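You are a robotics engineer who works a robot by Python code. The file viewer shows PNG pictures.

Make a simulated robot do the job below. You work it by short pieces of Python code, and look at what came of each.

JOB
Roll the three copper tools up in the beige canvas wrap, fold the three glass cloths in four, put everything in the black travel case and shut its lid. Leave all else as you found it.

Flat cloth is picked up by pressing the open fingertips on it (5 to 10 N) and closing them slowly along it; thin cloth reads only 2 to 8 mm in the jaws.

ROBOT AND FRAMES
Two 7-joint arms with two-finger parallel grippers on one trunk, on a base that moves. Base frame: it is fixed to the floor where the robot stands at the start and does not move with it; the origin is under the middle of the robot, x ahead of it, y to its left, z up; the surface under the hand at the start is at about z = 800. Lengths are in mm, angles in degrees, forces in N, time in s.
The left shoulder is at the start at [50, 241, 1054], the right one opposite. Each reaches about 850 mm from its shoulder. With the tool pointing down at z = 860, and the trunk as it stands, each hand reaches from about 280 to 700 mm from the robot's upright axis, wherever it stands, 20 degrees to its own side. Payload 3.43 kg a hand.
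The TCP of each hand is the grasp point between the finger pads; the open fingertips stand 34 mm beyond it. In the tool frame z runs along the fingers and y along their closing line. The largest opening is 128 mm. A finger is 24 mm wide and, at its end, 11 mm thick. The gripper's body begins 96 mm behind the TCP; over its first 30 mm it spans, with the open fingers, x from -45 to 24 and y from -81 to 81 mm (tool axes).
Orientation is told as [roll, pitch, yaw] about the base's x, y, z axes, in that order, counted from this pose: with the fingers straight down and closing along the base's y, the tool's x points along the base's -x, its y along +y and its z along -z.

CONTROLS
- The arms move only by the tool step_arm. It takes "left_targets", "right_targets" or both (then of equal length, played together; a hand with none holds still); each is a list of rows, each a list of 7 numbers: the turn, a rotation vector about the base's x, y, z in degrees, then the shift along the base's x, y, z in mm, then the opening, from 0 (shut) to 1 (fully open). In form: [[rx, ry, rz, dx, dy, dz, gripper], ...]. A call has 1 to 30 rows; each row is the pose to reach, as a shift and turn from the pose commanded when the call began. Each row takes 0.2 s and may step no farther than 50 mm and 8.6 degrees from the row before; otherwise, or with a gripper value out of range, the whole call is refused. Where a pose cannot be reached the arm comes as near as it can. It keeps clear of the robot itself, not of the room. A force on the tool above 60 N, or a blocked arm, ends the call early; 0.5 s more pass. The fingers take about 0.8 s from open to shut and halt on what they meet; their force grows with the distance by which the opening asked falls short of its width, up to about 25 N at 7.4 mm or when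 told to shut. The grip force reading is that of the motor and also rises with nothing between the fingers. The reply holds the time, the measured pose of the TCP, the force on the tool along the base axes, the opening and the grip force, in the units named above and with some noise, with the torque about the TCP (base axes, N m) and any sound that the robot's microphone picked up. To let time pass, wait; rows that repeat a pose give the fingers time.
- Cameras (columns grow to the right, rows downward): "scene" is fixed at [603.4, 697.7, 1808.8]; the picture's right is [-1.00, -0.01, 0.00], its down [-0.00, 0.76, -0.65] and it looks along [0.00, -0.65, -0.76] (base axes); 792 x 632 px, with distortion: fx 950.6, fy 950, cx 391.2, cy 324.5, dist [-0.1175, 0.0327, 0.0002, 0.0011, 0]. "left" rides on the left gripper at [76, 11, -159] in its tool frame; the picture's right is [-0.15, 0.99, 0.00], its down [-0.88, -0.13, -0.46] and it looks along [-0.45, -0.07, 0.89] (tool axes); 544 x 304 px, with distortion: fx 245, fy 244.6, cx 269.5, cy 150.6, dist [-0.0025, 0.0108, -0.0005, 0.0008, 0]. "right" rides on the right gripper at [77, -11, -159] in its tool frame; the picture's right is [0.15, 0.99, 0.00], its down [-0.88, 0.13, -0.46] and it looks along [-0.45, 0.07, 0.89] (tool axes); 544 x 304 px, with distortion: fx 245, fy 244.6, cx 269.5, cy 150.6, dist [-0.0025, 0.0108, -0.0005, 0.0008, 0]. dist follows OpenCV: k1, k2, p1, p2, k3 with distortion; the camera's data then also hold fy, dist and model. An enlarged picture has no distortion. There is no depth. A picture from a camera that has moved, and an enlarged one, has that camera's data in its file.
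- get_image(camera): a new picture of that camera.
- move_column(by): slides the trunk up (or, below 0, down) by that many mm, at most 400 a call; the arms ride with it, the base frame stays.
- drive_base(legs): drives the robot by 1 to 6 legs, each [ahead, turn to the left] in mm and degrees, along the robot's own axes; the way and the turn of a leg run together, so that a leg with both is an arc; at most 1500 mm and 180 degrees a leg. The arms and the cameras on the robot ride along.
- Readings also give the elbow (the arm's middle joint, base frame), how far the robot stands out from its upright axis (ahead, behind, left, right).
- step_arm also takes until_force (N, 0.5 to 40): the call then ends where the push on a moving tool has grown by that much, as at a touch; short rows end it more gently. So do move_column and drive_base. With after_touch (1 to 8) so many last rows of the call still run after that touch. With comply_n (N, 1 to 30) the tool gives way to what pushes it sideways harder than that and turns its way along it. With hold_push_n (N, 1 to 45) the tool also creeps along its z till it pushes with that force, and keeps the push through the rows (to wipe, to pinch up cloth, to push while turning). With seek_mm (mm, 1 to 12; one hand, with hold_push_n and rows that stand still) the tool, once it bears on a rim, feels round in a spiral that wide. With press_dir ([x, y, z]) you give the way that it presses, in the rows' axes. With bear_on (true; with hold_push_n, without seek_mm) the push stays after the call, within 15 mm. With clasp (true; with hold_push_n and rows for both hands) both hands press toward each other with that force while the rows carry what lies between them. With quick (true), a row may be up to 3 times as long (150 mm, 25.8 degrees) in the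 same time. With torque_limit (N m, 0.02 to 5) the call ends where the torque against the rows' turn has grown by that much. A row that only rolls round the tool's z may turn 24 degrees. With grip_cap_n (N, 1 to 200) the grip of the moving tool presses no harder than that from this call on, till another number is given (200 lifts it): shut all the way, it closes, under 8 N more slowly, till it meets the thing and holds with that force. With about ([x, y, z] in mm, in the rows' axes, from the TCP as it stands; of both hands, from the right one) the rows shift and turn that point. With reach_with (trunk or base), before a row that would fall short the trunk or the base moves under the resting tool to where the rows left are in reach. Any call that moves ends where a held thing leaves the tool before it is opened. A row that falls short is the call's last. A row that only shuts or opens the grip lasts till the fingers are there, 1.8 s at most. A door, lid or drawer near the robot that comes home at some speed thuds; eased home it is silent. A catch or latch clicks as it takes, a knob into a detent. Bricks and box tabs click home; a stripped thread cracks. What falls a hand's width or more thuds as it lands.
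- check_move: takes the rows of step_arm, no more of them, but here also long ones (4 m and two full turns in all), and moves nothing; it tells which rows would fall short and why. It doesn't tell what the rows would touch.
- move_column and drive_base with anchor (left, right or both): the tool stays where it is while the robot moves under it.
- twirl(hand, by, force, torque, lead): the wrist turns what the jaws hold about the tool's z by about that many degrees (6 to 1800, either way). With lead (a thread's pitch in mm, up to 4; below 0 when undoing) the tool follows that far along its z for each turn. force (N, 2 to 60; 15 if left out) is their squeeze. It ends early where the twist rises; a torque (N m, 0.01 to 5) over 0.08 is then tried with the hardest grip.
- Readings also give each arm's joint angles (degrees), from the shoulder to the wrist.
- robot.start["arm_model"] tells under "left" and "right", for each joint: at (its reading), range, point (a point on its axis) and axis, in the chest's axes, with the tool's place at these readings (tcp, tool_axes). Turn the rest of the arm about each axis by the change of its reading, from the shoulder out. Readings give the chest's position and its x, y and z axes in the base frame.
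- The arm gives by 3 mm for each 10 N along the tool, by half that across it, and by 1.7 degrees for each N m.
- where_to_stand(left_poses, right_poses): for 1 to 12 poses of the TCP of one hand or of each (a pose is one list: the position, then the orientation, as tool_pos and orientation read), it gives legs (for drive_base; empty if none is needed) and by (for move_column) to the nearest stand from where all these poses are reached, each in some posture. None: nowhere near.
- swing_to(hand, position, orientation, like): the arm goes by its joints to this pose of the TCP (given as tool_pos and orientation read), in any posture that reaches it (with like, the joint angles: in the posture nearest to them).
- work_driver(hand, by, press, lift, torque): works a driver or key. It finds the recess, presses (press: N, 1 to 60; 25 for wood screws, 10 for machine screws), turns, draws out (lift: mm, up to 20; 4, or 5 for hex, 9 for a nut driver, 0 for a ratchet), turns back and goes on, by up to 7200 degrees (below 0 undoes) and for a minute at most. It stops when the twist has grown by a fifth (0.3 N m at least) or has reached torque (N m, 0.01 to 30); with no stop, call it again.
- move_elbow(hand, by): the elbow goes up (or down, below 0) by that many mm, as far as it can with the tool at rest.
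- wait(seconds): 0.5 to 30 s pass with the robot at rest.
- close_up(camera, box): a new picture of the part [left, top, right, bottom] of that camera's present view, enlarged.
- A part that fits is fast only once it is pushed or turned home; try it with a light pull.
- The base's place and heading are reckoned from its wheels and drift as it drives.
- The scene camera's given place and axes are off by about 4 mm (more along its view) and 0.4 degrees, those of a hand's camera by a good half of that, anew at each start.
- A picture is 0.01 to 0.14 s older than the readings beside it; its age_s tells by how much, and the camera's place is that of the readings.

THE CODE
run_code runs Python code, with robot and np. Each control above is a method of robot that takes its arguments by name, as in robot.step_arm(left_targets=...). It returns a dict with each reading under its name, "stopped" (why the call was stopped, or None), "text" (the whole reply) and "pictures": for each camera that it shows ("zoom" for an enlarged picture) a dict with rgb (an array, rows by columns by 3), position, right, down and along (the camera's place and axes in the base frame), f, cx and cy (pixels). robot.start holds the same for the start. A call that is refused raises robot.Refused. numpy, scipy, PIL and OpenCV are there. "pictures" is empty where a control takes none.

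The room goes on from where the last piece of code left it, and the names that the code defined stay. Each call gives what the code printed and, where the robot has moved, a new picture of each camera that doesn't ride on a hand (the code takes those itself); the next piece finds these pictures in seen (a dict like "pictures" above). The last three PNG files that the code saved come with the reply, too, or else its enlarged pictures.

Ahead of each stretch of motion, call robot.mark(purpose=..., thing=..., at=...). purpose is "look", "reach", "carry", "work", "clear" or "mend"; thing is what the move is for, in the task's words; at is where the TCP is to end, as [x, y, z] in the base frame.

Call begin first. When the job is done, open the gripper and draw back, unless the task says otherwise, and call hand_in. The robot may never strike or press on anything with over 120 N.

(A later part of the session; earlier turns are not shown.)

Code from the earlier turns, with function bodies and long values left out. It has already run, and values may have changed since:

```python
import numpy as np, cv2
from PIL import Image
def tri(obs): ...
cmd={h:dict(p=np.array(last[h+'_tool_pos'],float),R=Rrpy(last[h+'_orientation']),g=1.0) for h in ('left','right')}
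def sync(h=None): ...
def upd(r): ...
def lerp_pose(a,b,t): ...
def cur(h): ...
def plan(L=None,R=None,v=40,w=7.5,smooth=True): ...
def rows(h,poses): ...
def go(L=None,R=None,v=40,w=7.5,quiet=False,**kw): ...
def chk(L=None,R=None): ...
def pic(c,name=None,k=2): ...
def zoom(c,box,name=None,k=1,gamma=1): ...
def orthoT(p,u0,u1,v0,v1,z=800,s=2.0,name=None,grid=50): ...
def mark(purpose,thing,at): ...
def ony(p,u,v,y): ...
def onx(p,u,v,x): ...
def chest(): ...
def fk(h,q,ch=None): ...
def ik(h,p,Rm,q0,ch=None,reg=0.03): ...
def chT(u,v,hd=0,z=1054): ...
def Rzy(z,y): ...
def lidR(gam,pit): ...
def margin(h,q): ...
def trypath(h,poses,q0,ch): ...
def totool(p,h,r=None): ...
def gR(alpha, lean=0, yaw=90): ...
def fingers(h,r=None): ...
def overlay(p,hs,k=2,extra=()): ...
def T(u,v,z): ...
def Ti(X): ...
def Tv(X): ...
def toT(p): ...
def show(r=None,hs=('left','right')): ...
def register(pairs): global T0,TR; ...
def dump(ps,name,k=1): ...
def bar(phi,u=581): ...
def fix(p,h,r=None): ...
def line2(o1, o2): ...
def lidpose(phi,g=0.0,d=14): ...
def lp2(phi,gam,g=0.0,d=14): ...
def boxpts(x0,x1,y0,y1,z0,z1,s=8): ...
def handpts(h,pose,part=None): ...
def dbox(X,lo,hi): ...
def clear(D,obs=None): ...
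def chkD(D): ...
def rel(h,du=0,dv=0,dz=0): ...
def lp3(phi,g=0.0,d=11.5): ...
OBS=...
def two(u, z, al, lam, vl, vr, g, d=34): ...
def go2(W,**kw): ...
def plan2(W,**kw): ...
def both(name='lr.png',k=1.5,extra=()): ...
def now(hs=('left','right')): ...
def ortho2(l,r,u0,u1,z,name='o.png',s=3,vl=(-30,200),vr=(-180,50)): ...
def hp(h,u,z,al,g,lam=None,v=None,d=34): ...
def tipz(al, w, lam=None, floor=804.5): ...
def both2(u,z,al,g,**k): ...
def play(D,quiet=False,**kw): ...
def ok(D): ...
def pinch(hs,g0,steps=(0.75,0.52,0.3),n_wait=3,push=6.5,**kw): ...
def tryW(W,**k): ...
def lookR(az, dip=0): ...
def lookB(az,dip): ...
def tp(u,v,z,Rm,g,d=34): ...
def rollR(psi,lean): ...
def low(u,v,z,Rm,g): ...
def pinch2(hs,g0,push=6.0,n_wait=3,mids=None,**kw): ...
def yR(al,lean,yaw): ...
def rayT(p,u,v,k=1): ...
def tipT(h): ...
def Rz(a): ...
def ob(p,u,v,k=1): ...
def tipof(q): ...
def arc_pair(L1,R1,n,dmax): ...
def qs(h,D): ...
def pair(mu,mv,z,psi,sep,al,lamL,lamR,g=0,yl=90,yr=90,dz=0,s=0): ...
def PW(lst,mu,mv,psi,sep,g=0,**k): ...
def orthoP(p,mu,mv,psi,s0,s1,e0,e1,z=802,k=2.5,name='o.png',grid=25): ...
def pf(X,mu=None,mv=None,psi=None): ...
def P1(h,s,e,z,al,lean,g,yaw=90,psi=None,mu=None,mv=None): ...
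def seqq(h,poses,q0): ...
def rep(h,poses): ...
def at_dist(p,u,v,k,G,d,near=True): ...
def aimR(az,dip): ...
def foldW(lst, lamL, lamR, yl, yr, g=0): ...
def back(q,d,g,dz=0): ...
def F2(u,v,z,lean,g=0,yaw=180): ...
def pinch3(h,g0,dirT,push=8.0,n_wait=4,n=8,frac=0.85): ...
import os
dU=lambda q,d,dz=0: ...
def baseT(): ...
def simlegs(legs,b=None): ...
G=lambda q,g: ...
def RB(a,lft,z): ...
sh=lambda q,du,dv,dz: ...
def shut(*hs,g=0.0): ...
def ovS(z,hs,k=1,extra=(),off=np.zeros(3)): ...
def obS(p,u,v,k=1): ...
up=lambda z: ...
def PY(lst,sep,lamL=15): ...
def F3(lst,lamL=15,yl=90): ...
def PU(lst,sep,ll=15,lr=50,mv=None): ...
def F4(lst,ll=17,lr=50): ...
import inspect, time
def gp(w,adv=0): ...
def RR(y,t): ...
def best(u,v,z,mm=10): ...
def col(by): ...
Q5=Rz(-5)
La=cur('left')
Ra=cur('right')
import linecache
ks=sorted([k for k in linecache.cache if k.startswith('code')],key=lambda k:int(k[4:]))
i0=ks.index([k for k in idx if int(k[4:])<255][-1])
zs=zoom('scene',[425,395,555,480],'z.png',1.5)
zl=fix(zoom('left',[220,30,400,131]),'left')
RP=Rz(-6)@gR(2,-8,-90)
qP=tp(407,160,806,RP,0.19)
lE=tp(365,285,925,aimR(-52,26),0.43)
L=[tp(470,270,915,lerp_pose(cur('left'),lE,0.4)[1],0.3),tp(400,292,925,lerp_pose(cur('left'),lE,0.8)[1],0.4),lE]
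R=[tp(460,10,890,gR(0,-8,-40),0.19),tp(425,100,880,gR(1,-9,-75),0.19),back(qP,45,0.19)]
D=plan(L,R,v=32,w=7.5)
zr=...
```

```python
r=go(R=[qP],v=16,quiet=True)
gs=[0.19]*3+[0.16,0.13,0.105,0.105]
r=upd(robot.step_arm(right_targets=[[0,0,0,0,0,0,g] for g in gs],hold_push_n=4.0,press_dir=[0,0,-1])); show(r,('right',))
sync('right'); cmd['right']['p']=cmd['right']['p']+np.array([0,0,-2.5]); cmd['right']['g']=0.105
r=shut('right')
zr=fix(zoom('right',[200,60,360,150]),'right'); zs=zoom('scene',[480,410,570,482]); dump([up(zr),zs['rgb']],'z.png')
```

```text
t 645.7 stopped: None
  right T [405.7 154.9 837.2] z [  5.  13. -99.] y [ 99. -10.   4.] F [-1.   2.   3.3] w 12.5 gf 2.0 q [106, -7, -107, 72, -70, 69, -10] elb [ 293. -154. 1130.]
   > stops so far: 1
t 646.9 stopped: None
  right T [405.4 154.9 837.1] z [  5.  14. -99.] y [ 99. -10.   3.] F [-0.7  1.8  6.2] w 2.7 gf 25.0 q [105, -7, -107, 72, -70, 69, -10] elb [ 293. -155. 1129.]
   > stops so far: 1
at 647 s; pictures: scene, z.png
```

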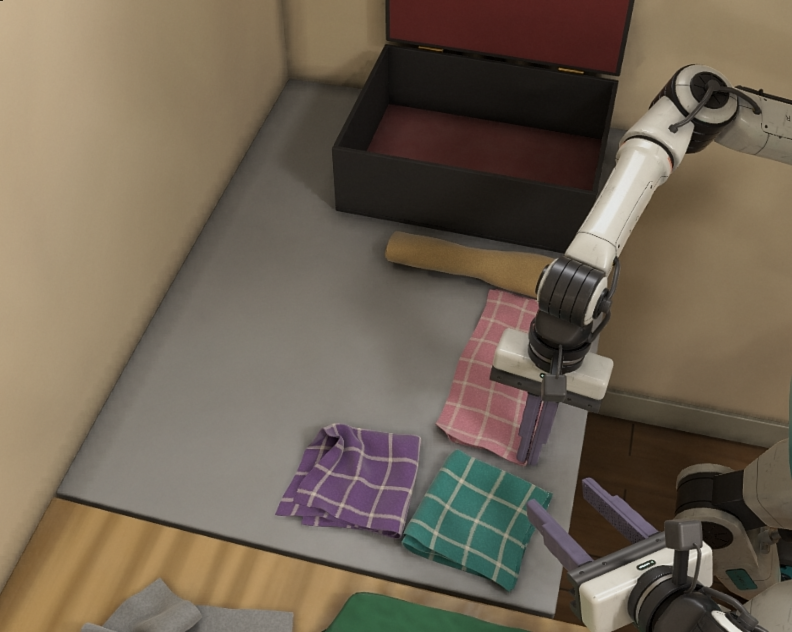

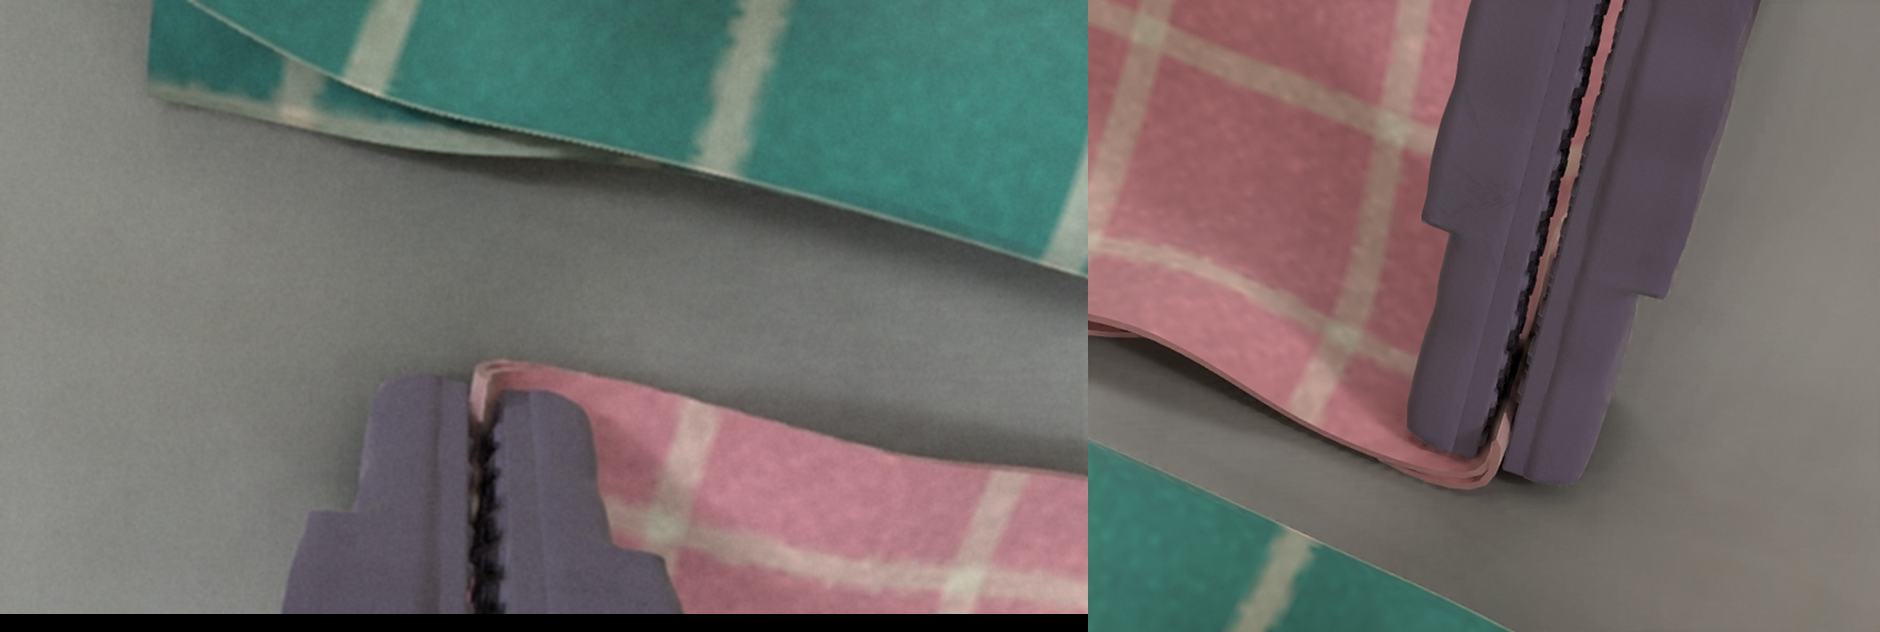

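```python
R=[tp(408,160,838,RP,0),tp(416,150,900,gR(0,-18,-93),0),tp(426,142,948,gR(-1,-27,-91),0),tp(432,142,970,gR(-2,-32,-90),0)]
lE2=tp(372,268,915,aimR(-52,26),0.43)
L=[cur('left'),cur('left'),lerp_pose(cur('left'),lE2,0.5),lE2]
D=plan(L,R,v=[13,20,18,11]); clear(D); qs('right',D)
mark('work','pink glass cloth, hang the strip from its fold corner',R[-1][0])
if ok(D):
    r=play(D); time.sleep(3)
    l,rr=both(); zs=zoom('scene',[440,300,600,480],'z.png',1.3)
```

```text
12 rows {'hands': (83.3, 0), 'rf-table': (11.3, 0)}
right 0.0 15.7 [108.  12. -90.  74. -58.  71. -28.] [ 288. -256. 1149.]
t 649.7 stopped: None
  left T [353.4 292.2 930.4] z [ 55. -71. -43.] y [-79. -61.  -0.] F [ 1.9 -1.8  0.5] w 55.9 gf 0.0 q [119, 107, -119, 131, -59, 39, -43] elb [ -54.  576. 1009.]
  right T [433.2 124.4 999.9] z [ -4.  53. -84.] y [100.   0.  -4.] F [ 0.2  1.  -0.7] w 2.4 gf 24.9 q [107, 12, -88, 74, -58, 72, -28] elb [ 290. -255. 1145.]
   > stops so far: 1
at 651 s; pictures: scene, lr.png, z.png
```

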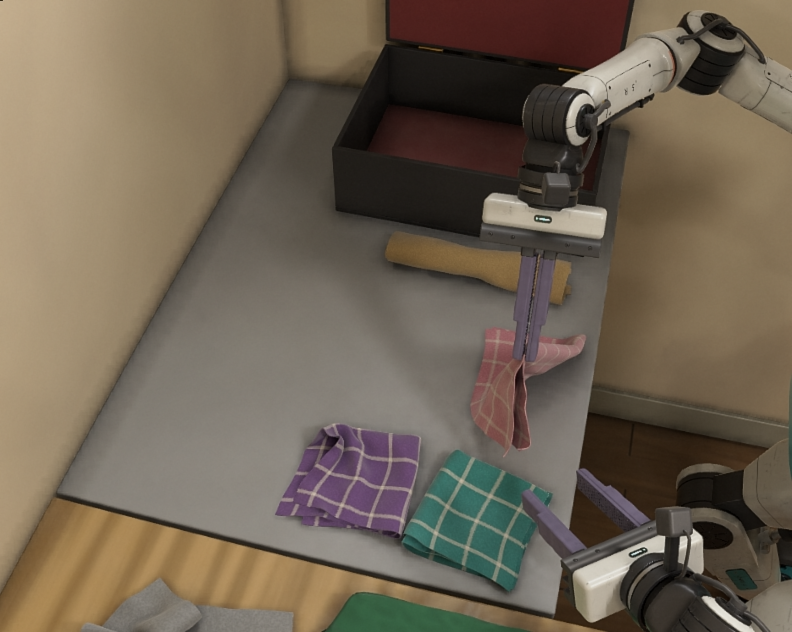

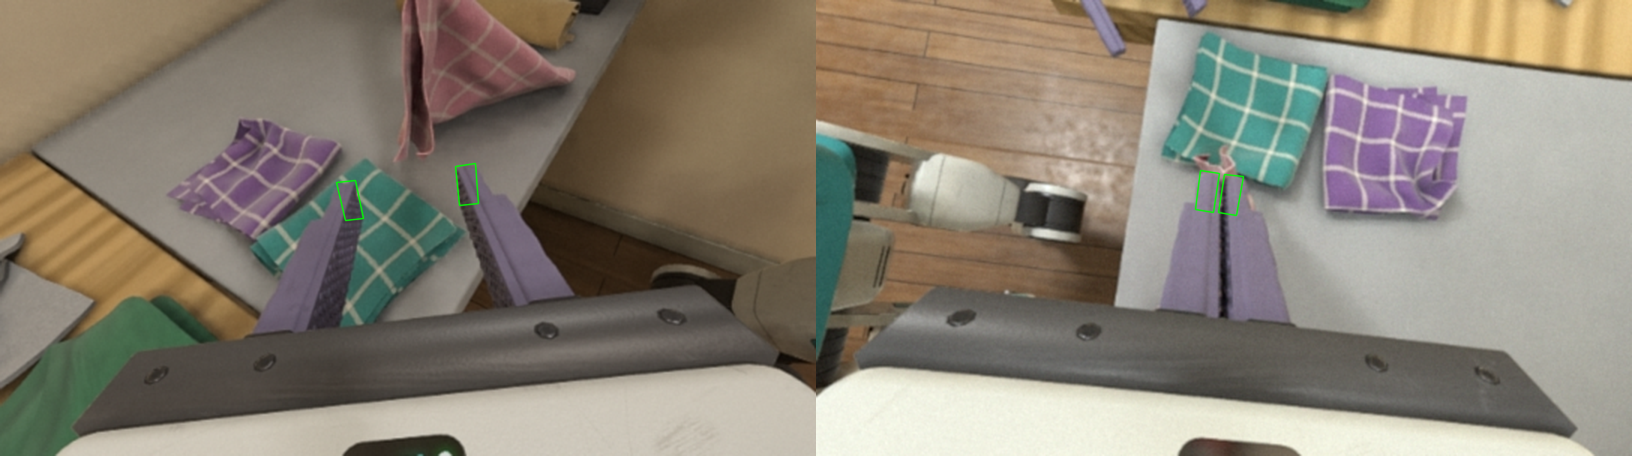

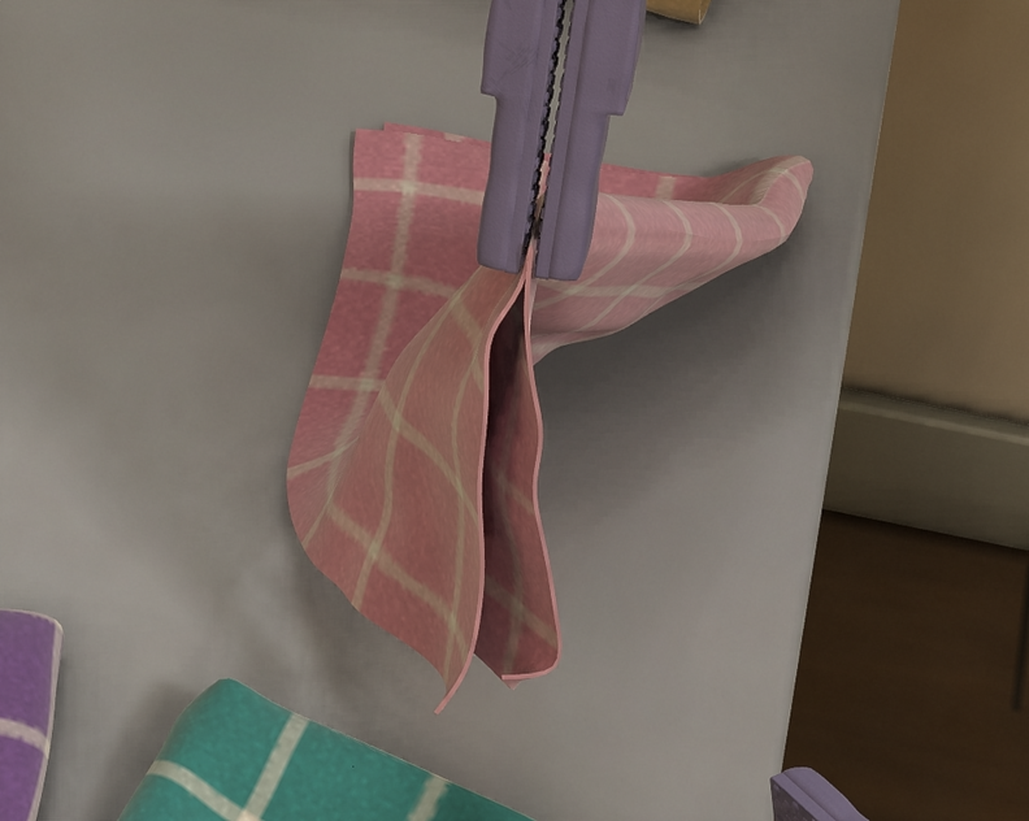

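```python
time.sleep(2)
zl=fix(zoom('left',[230,55,330,112]),'left'); zs=zoom('scene',[475,405,550,465]); zr=fix(zoom('right',[225,80,305,125]),'right')
dump([up(zl),zs['rgb']],'z.png'); Image.fromarray(up(zr)).save('o.png')
```

```text
at 651 s; pictures: z.png, o.png
```

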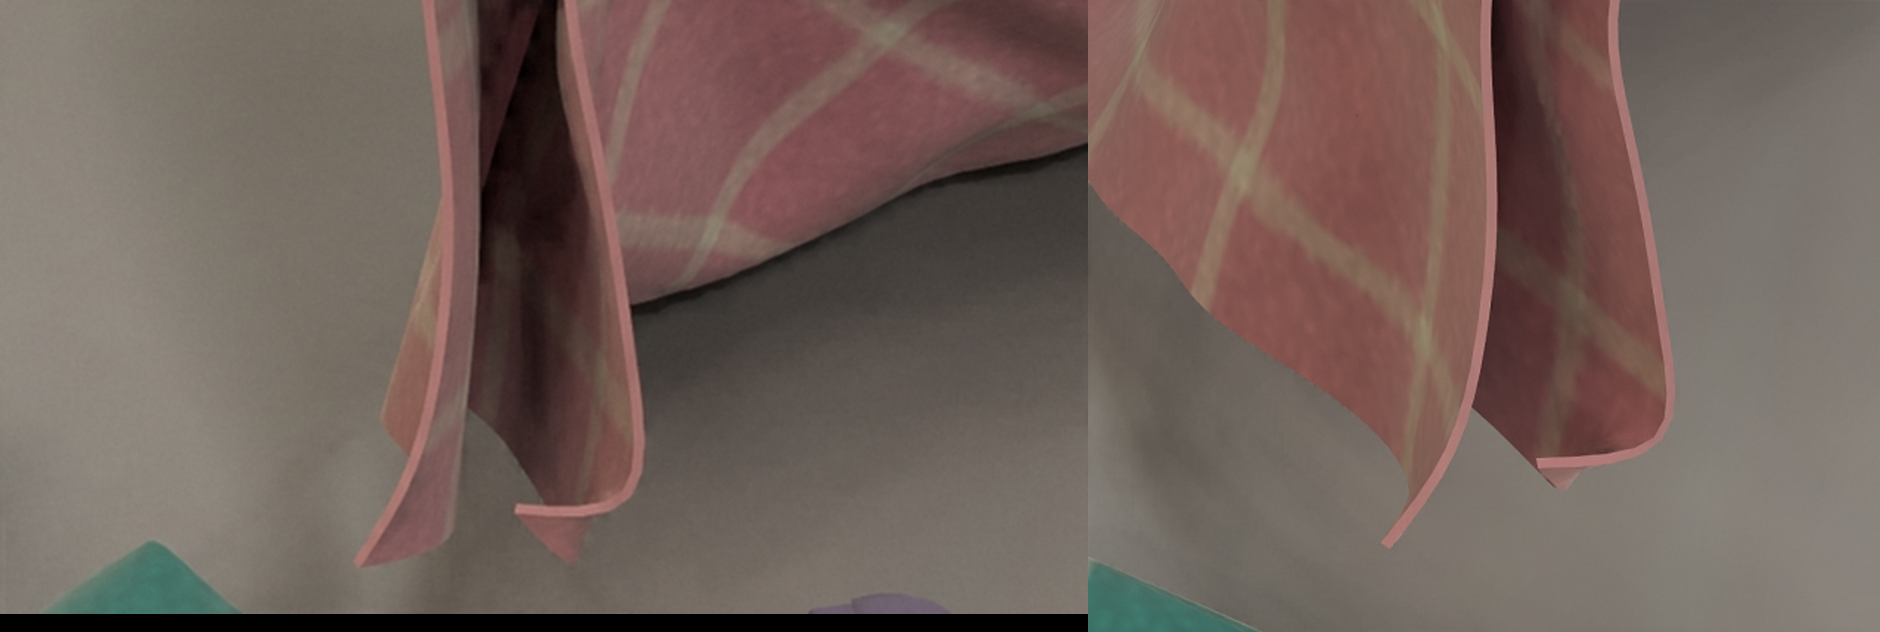

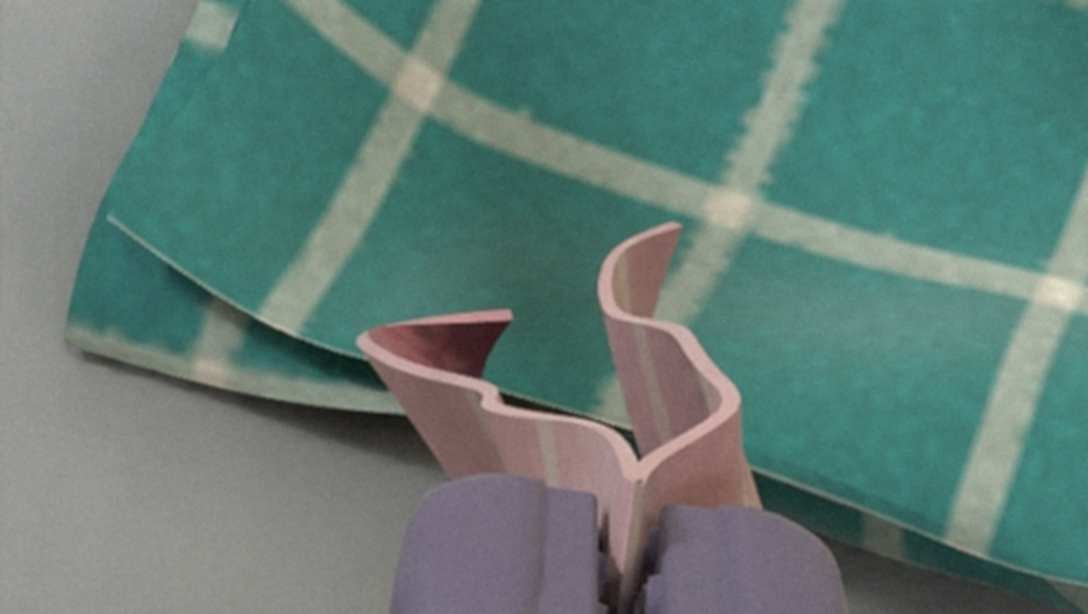

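```python
XX={}
for n,(a,b,c) in {'O':((359,565),(678,225),(298,546)),'I':((518,509),(511,316),(450,463)),'Ibend':((630,490),(362,342),(575,430)),'Ib20':((575,562),None,(475,488)),'Ob20':((450,537),None,(320,497)),'Oe20':((428,435),None,(377,415))}.items():
    o=[ob(zl,*a,2),obS(zs,*c)]+([ob(zr,*b,2)] if b else [])
    X,e=tri(o); XX[n]=X; print(n,X.round(),e,round(np.linalg.norm(X-tipT('right'))))
print(tipT('right'))
```

```text
O [435. 206. 862.] [0.5, 1.3, 1.3] 127
I [420. 194. 866.] [0.5, 1.4, 1.2] 118
Ibend [407. 189. 870.] [1.0, 1.4, 0.7] 114
Ib20 [416. 190. 856.] [0.6, 0.6] 126
Ob20 [433. 193. 855.] [0.6, 0.6] 127
Oe20 [428. 198. 877.] [0.9, 0.9] 109
[432.  142.6 971.2]
at 651 s; pictures: none, as the robot has not moved
```

```python
Rm=aimR(-68,27); q=tp(428,180.5,860.5,Rm,0.42)
D=plan(L=[back(q,55,0.42),back(q,22,0.42),q],v=[22,17,11]); clear(D)
mark('reach','pink glass cloth, the two free corners',q[0])
if ok(D):
    r=play(D); time.sleep(0.5)
    zs=zoom('scene',[465,395,565,475]); zl=fix(zoom('left',[200,70,340,149]),'left'); dump([up(zl),zs['rgb']],'z.png')
```

```text
7 rows {'hands': (99.5, 5), 'lb-shirts': (48.5, 6), 'lf-table': (49.8, 6)}
t 653.0 stopped: None
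  left T [416.4 208.9 876.2] z [ 34. -83. -45.] y [-93. -38.  -0.] F [ 0.5 -1.5  0.5] w 55.9 gf 0.1 q [106, 76, -122, 114, -28, 28, -76] elb [ 101.  569. 1070.]
   > stops so far: 1
at 653 s; pictures: scene, z.png
```

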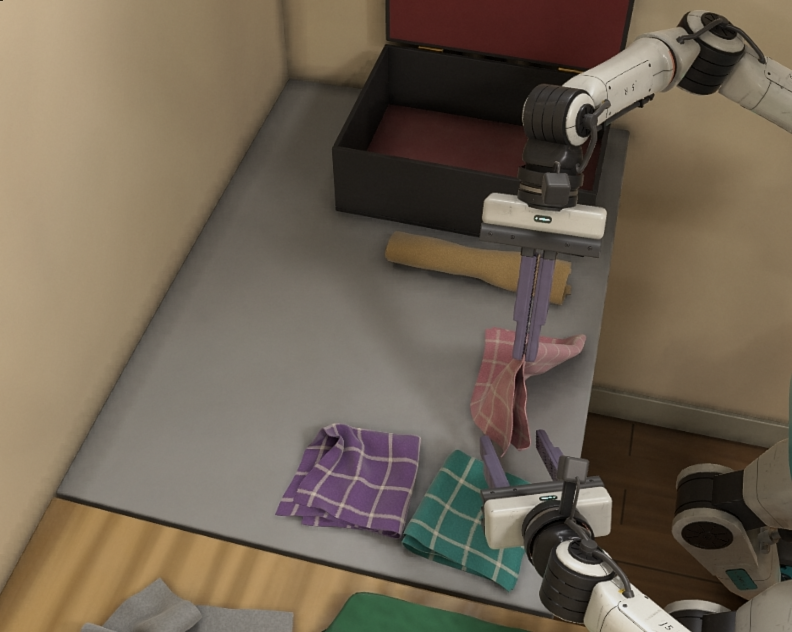

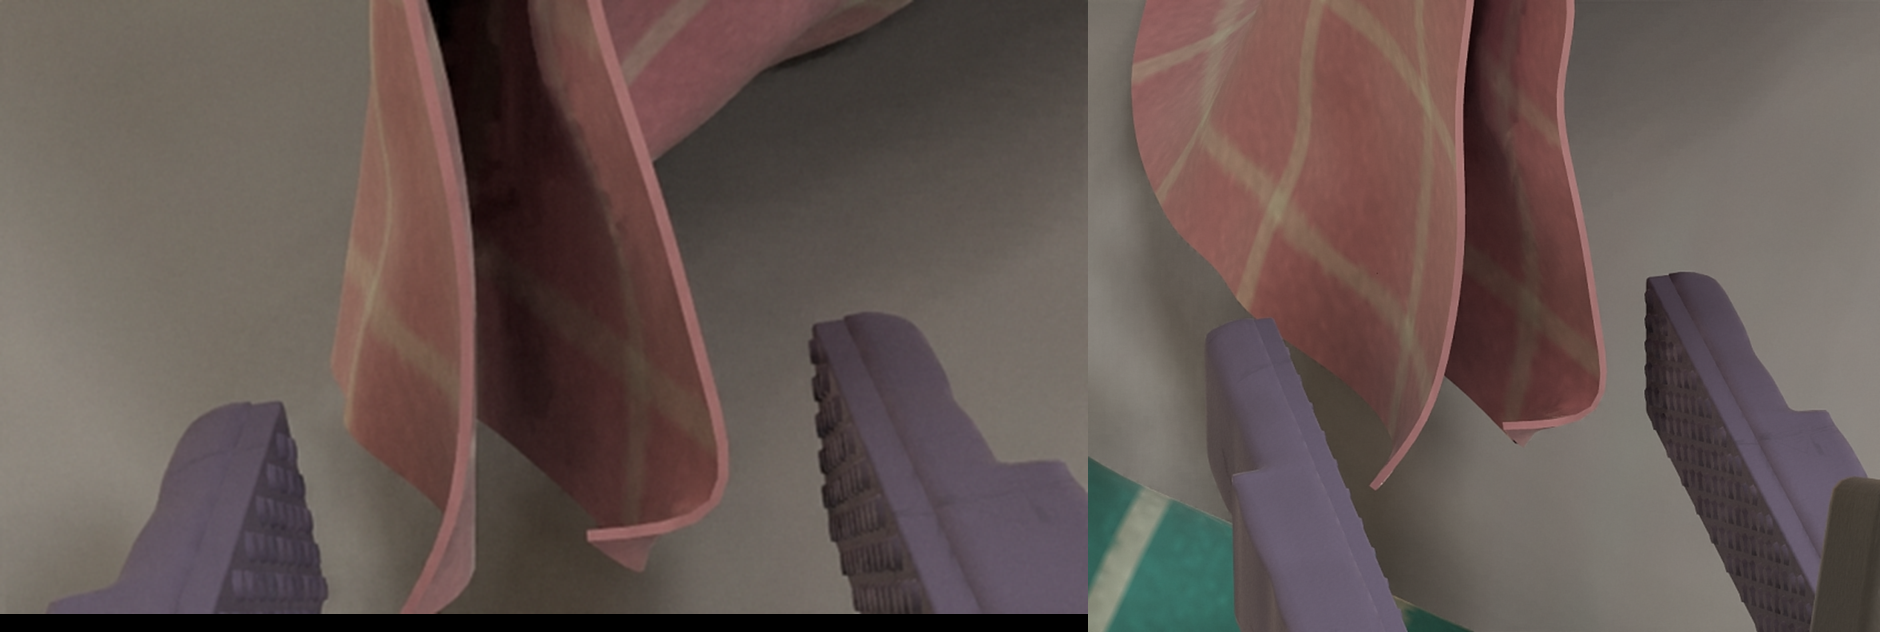

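```python
n_=np.array([0.927,0.375,0]); t0=np.array([428,180.5,860.5])
D={'left':[tp(*(t0+n_*d),Rm,g) for d,g in ((1,0.34),(2,0.26),(3,0.19),(4,0.115),(4,0.115))]}
r=play(D,quiet=True); r=shut('left'); print(np.linalg.norm(tipT('left')-tipT('right')))
zs=zoom('scene',[465,395,565,475]); zl=fix(zoom('left',[200,70,340,149]),'left'); dump([up(zl),zs['rgb']],'z.png')
PSI,MV=90,108
(L1,R1),=PU([(350,1103,14)],118,ll=19,lr=48)
D=arc_pair(L1,R1,15,3); clear(D); qs('left',D); qs('right',D)
W=PU([(305,1088,12),(300,1035,8),(345,1005,3),(430,958,0),(510,922,4),(582,905,12)],114,ll=19,lr=48)
rep('left',[w[0] for w in W]); rep('right',[w[1] for w in W])
```

```text
t 655.2 stopped: None
  left T [420.7 210.1 876. ] z [ 34. -83. -45.] y [-93. -38.  -0.] F [ 0.2 -1.7  0.3] w 2.8 gf 24.8 q [106, 75, -122, 113, -28, 29, -77] elb [ 104.  568. 1070.]
   > stops so far: 1
117.49189241382197
15 rows {'hands': (97.1, 10)}
left 0.0 16.4 [ 154.   46. -113.  103.  -43.   82.  -37.] [ 115.  482. 1256.]
right 0.0 34.9 [115.  43. -76. 109. -57.  62. -24.] [ 209. -410. 1159.]
   l [ 305.  165. 1088.] 0.0 15 [155, 50, -110, 111, -42, 83, -30] [ 104.  498. 1245.]
   l [ 300.  165. 1035.] 0.0 17 [151, 52, -113, 117, -44, 78, -29] [ 113.  506. 1229.]
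   l [ 345.  165. 1005.] 0.0 23 [142, 48, -116, 109, -45, 77, -36] [ 149.  489. 1225.]
   l [430. 165. 958.] 0.0 29 [130, 39, -118, 91, -47, 76, -47] [ 206.  453. 1207.]
   l [510. 165. 922.] 0.0 29 [121, 32, -118, 76, -49, 72, -56] [ 244.  422. 1185.]
   l [582. 165. 905.] 0.0 29 [115, 27, -118, 65, -53, 66, -62] [ 266.  398. 1166.]
   r [ 305.   51. 1088.] 0.0 26 [116, 46, -76, 118, -57, 60, -16] [ 197. -422. 1158.]
   r [ 300.   51. 1035.] 0.0 21 [111, 48, -79, 123, -60, 55, -16] [ 199. -430. 1135.]
   r [ 345.   51. 1005.] 0.0 25 [104, 45, -82, 113, -58, 57, -24] [ 218. -417. 1114.]
   r [430.  51. 958.] 0.0 39 [96, 37, -83, 94, -56, 60, -39] [ 251. -385. 1084.]
   r [510.  51. 922.] 0.0 52 [91, 29, -83, 76, -57, 62, -53] [ 274. -347. 1064.]
   r [582.  51. 905.] 0.0 45 [89, 22, -82, 59, -58, 62, -67] [ 291. -308. 1052.]
at 655 s; pictures: scene, z.png
```

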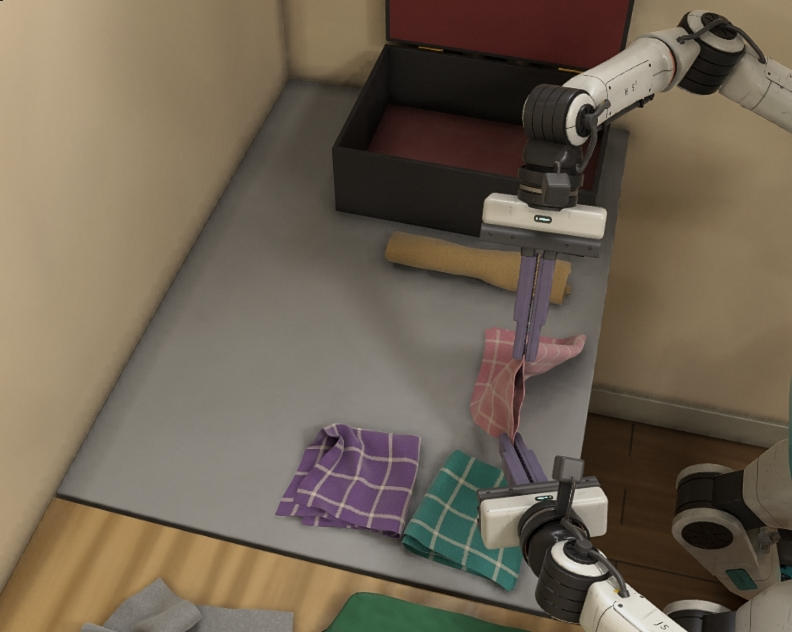

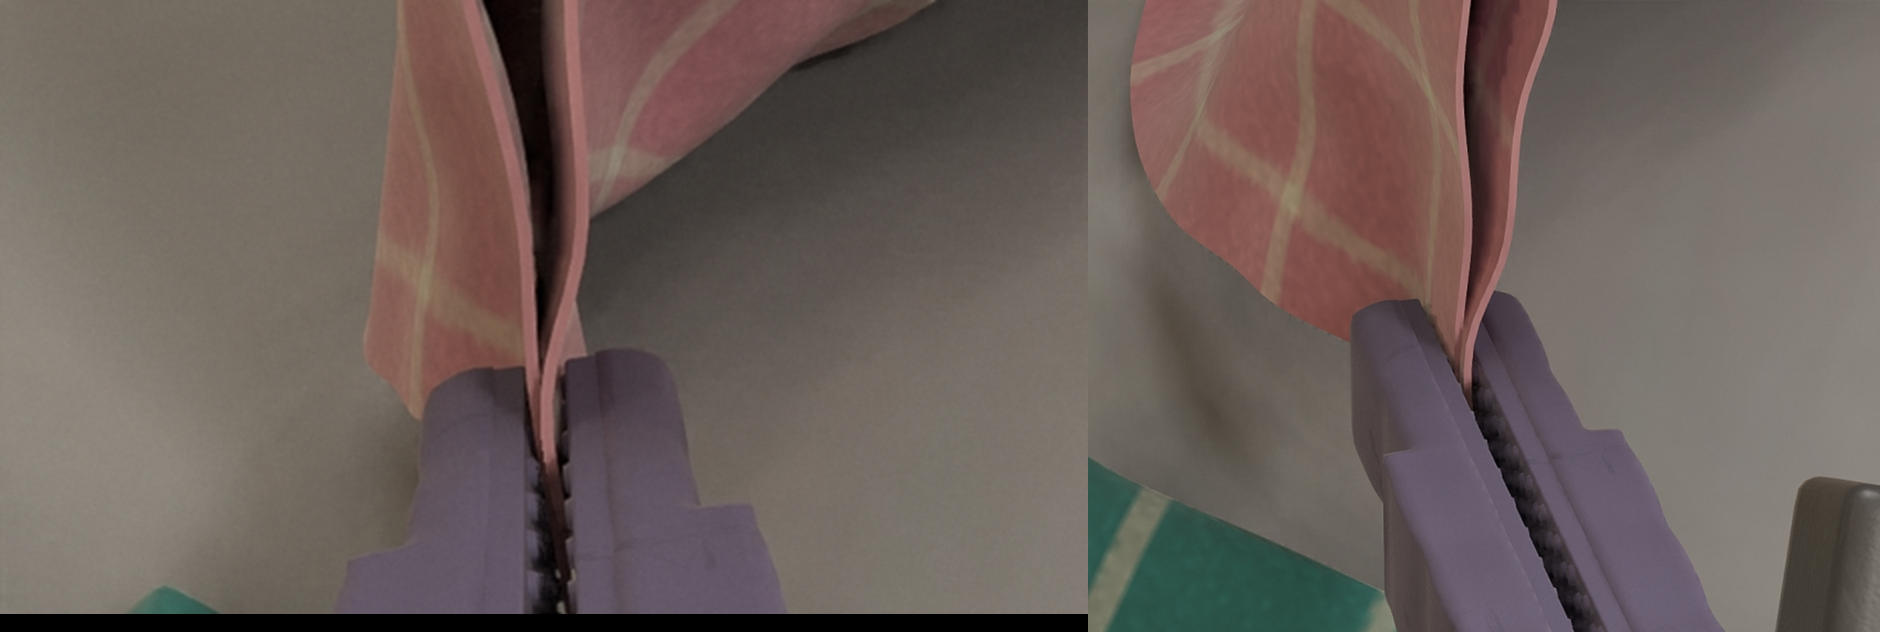

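```python
PSI,MV=90,99
OBS['roll']=([400,-185,800],[680,-105,848])
(L1,R1),=PU([(350,1103,14)],114,ll=19,lr=48)
D=arc_pair(L1,R1,15,3); clear(D)
if ok(D):
    mark('work','pink glass cloth, spread for the second fold',L1[0]); r=play(D); time.sleep(3)
    l,rr=both()
```

```text
15 rows {'hands': (94.1, 11)}
   ! right off by 4.2 [-0.4  3.4  2.4] 1.1 deg
t 658.7 stopped: None
  left T [ 342.4  165.9 1134.4] z [ 23. -34. -91.] y [-97.  -0. -24.] F [ 0.7 -9.3 -3.8] w 2.8 gf 25.2 q [150, 45, -109, 103, -45, 82, -34] elb [ 127.  478. 1254.]
  right T [ 344.1   20.1 1127.5] z [ 15.  75. -64.] y [97.  1. 23.] F [-1.3 10.5  0.5] w 2.4 gf 25.0 q [114, 44, -76, 109, -55, 62, -25] elb [ 207. -413. 1156.]
   > stops so far: 1
at 660 s; pictures: scene, lr.png
```

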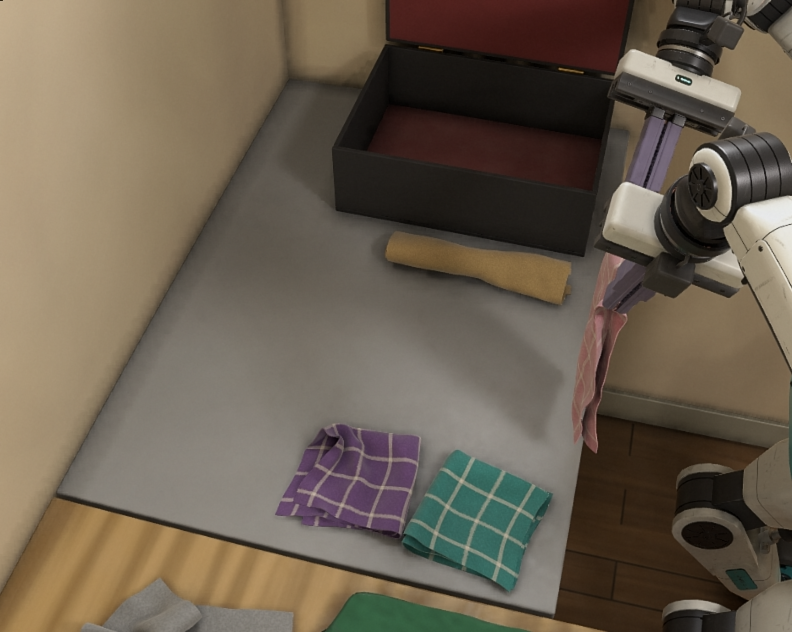

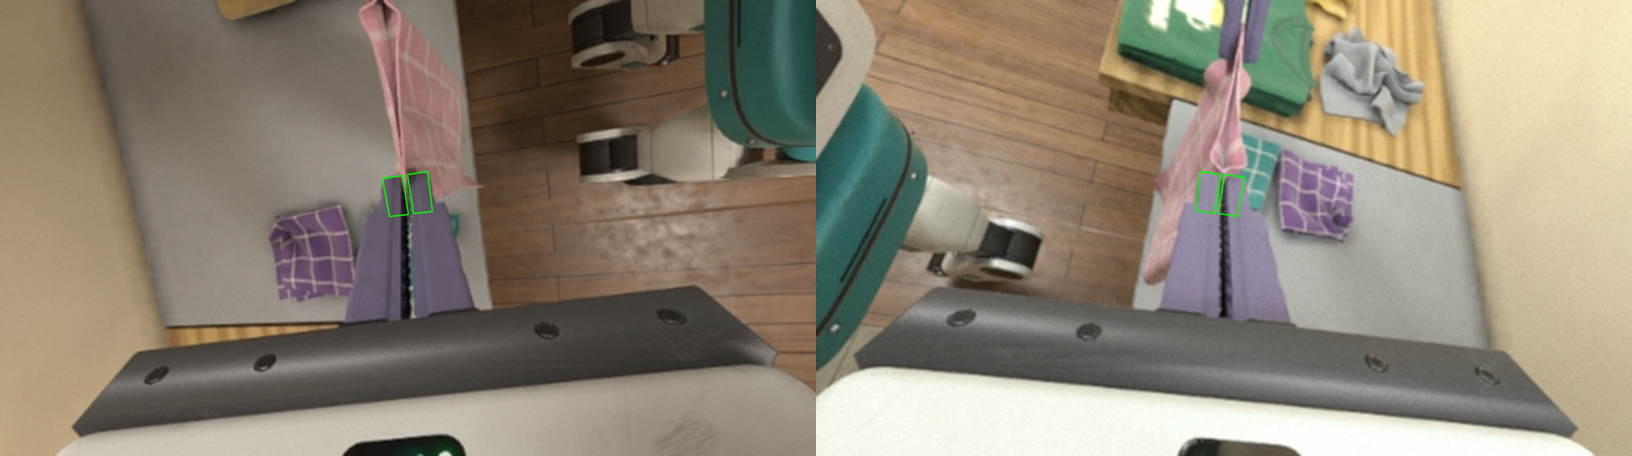

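```python
W=PU([(305,1088,12),(300,1035,8),(345,1005,3),(430,958,0),(510,922,4),(582,905,12)],105,ll=19,lr=50)
D=plan2(W,v=[22,20,22,26,26,22]); clear(D)
if ok(D):
    mark('work','pink glass cloth, lay the strip',W[-1][0][0]); r=play(D); time.sleep(2)
    l,rr=both()
    orthoT(l,320,600,0,230,803,3,'/tmp/o1.png',25); orthoT(rr,320,600,0,230,803,3,'/tmp/o2.png',25)
    dump([np.array(Image.open('/tmp/o1.png')),np.array(Image.open('/tmp/o2.png'))],'o.png')
    os.remove('/tmp/o1.png'); os.remove('/tmp/o2.png')
```

```text
21 rows {'hands': (86.1, 2)}
t 664.8 stopped: None
  left T [575.8 162.4 936.9] z [ 20. -33. -92.] y [-98.   0. -21.] F [-1.1 -2.9 -0.8] w 2.8 gf 25.0 q [112, 27, -112, 65, -57, 68, -60] elb [ 272.  394. 1156.]
  right T [576.9  20.8 927.4] z [ 12.  77. -63.] y [98.  1. 20.] F [-1.1  3.7  0.4] w 2.4 gf 24.8 q [88, 22, -81, 57, -56, 63, -70] elb [ 290. -310. 1047.]
   > stops so far: 1
at 665 s; pictures: scene, lr.png, o.png
```

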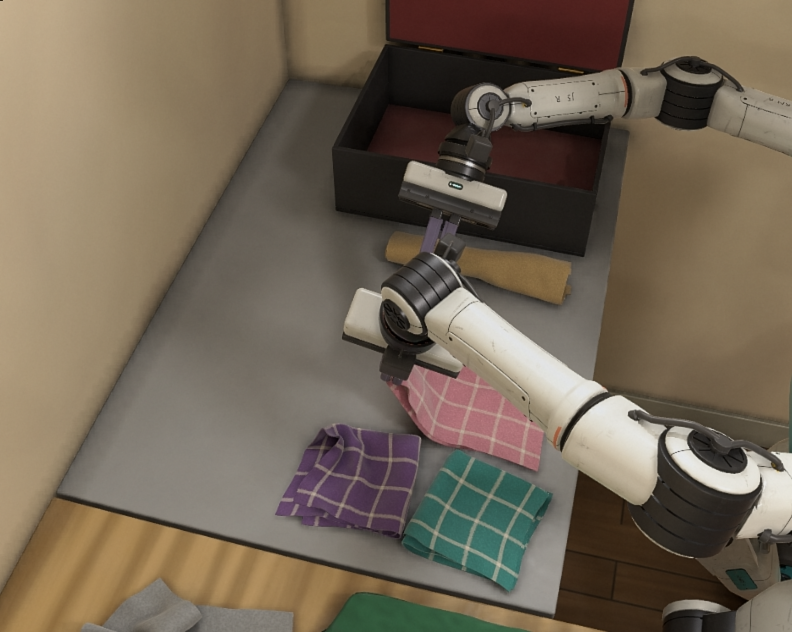

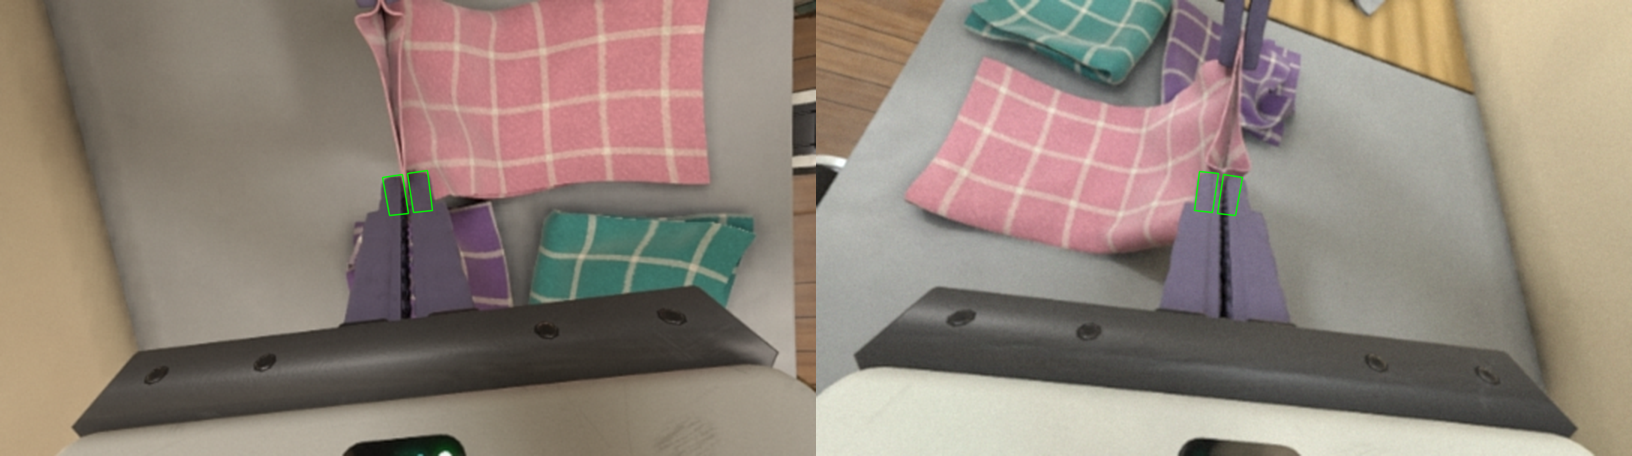

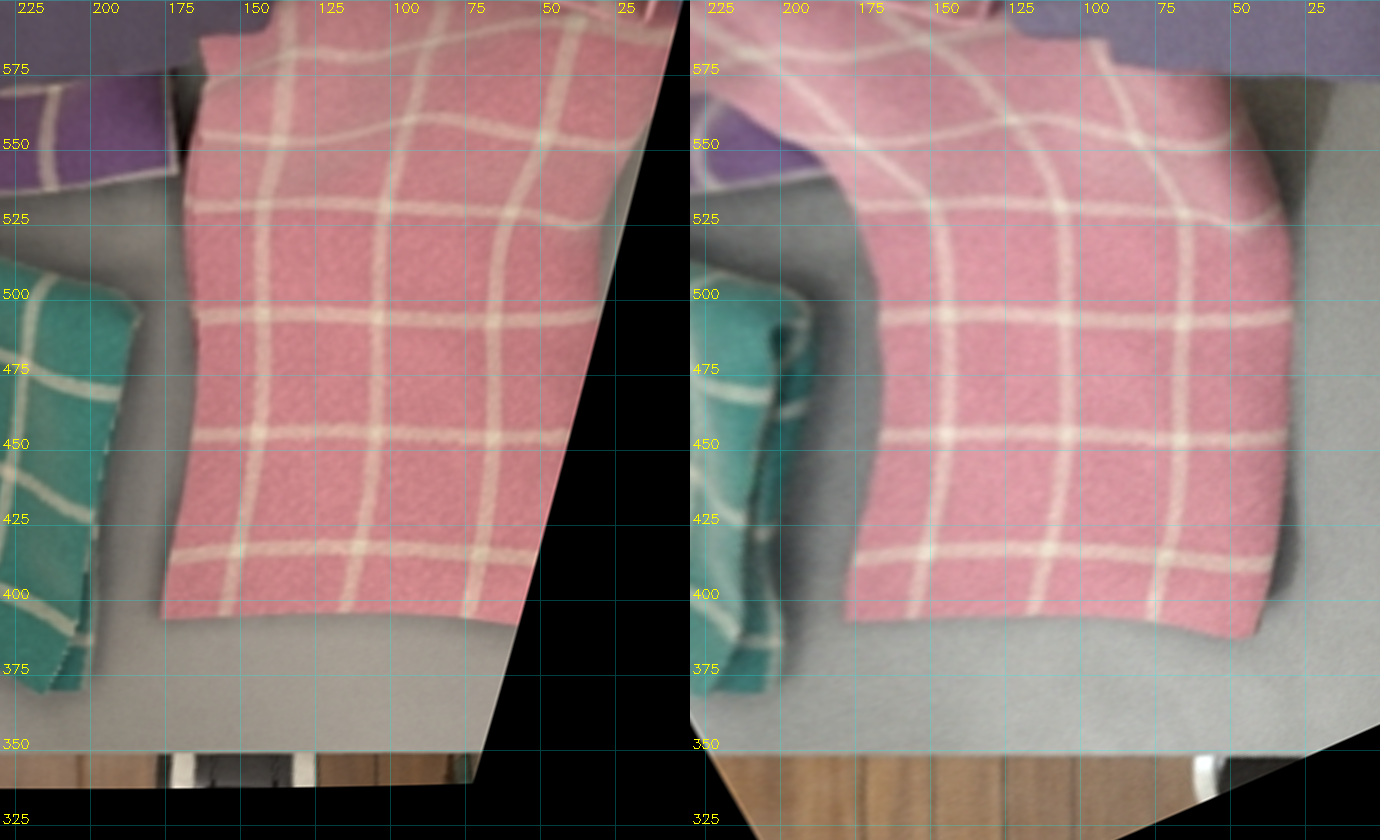

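```python
lst=[(546,153,914,540,48,916,14),(505,155,903,496,50,908,17),(463,158,874,452,53,880,21),(434,161,842,421,56,848,25),(421,163,819,406,58,823,28)]
W=F4(lst,ll=19,lr=50); D=plan2(W,v=[22,22,20,16,10]); clear(D)
if ok(D):
    mark('work','pink glass cloth, second fold',W[-1][0][0]); r=play(D); time.sleep(1.5)
    l,rr=both(); zs=zoom('scene',[410,340,600,492],'z.png',1.4)
```

```text
16 rows {'hands': (86.2, 0), 'lf-table': (10.4, 15), 'rf-table': (9.7, 15), 'rb-roll': (40.0, 15), 'rb-table': (56.9, 15)}
t 668.6 stopped: None
  left T [405.9 173.6 848. ] z [ 44. -33. -83.] y [-88.   0. -47.] F [ 1.2 -1.1  0. ] w 2.8 gf 25.7 q [118, 54, -124, 129, -109, 46, -12] elb [ 185.  513. 1136.]
  right T [395.1  32.5 842.9] z [ 29.  77. -57.] y [89.  1. 47.] F [-0.2  3.2  0.3] w 2.4 gf 25.2 q [86, 47, -100, 119, -106, 25, -26] elb [ 218. -424. 1032.]
   > stops so far: 1
at 669 s; pictures: scene, lr.png, z.png
```

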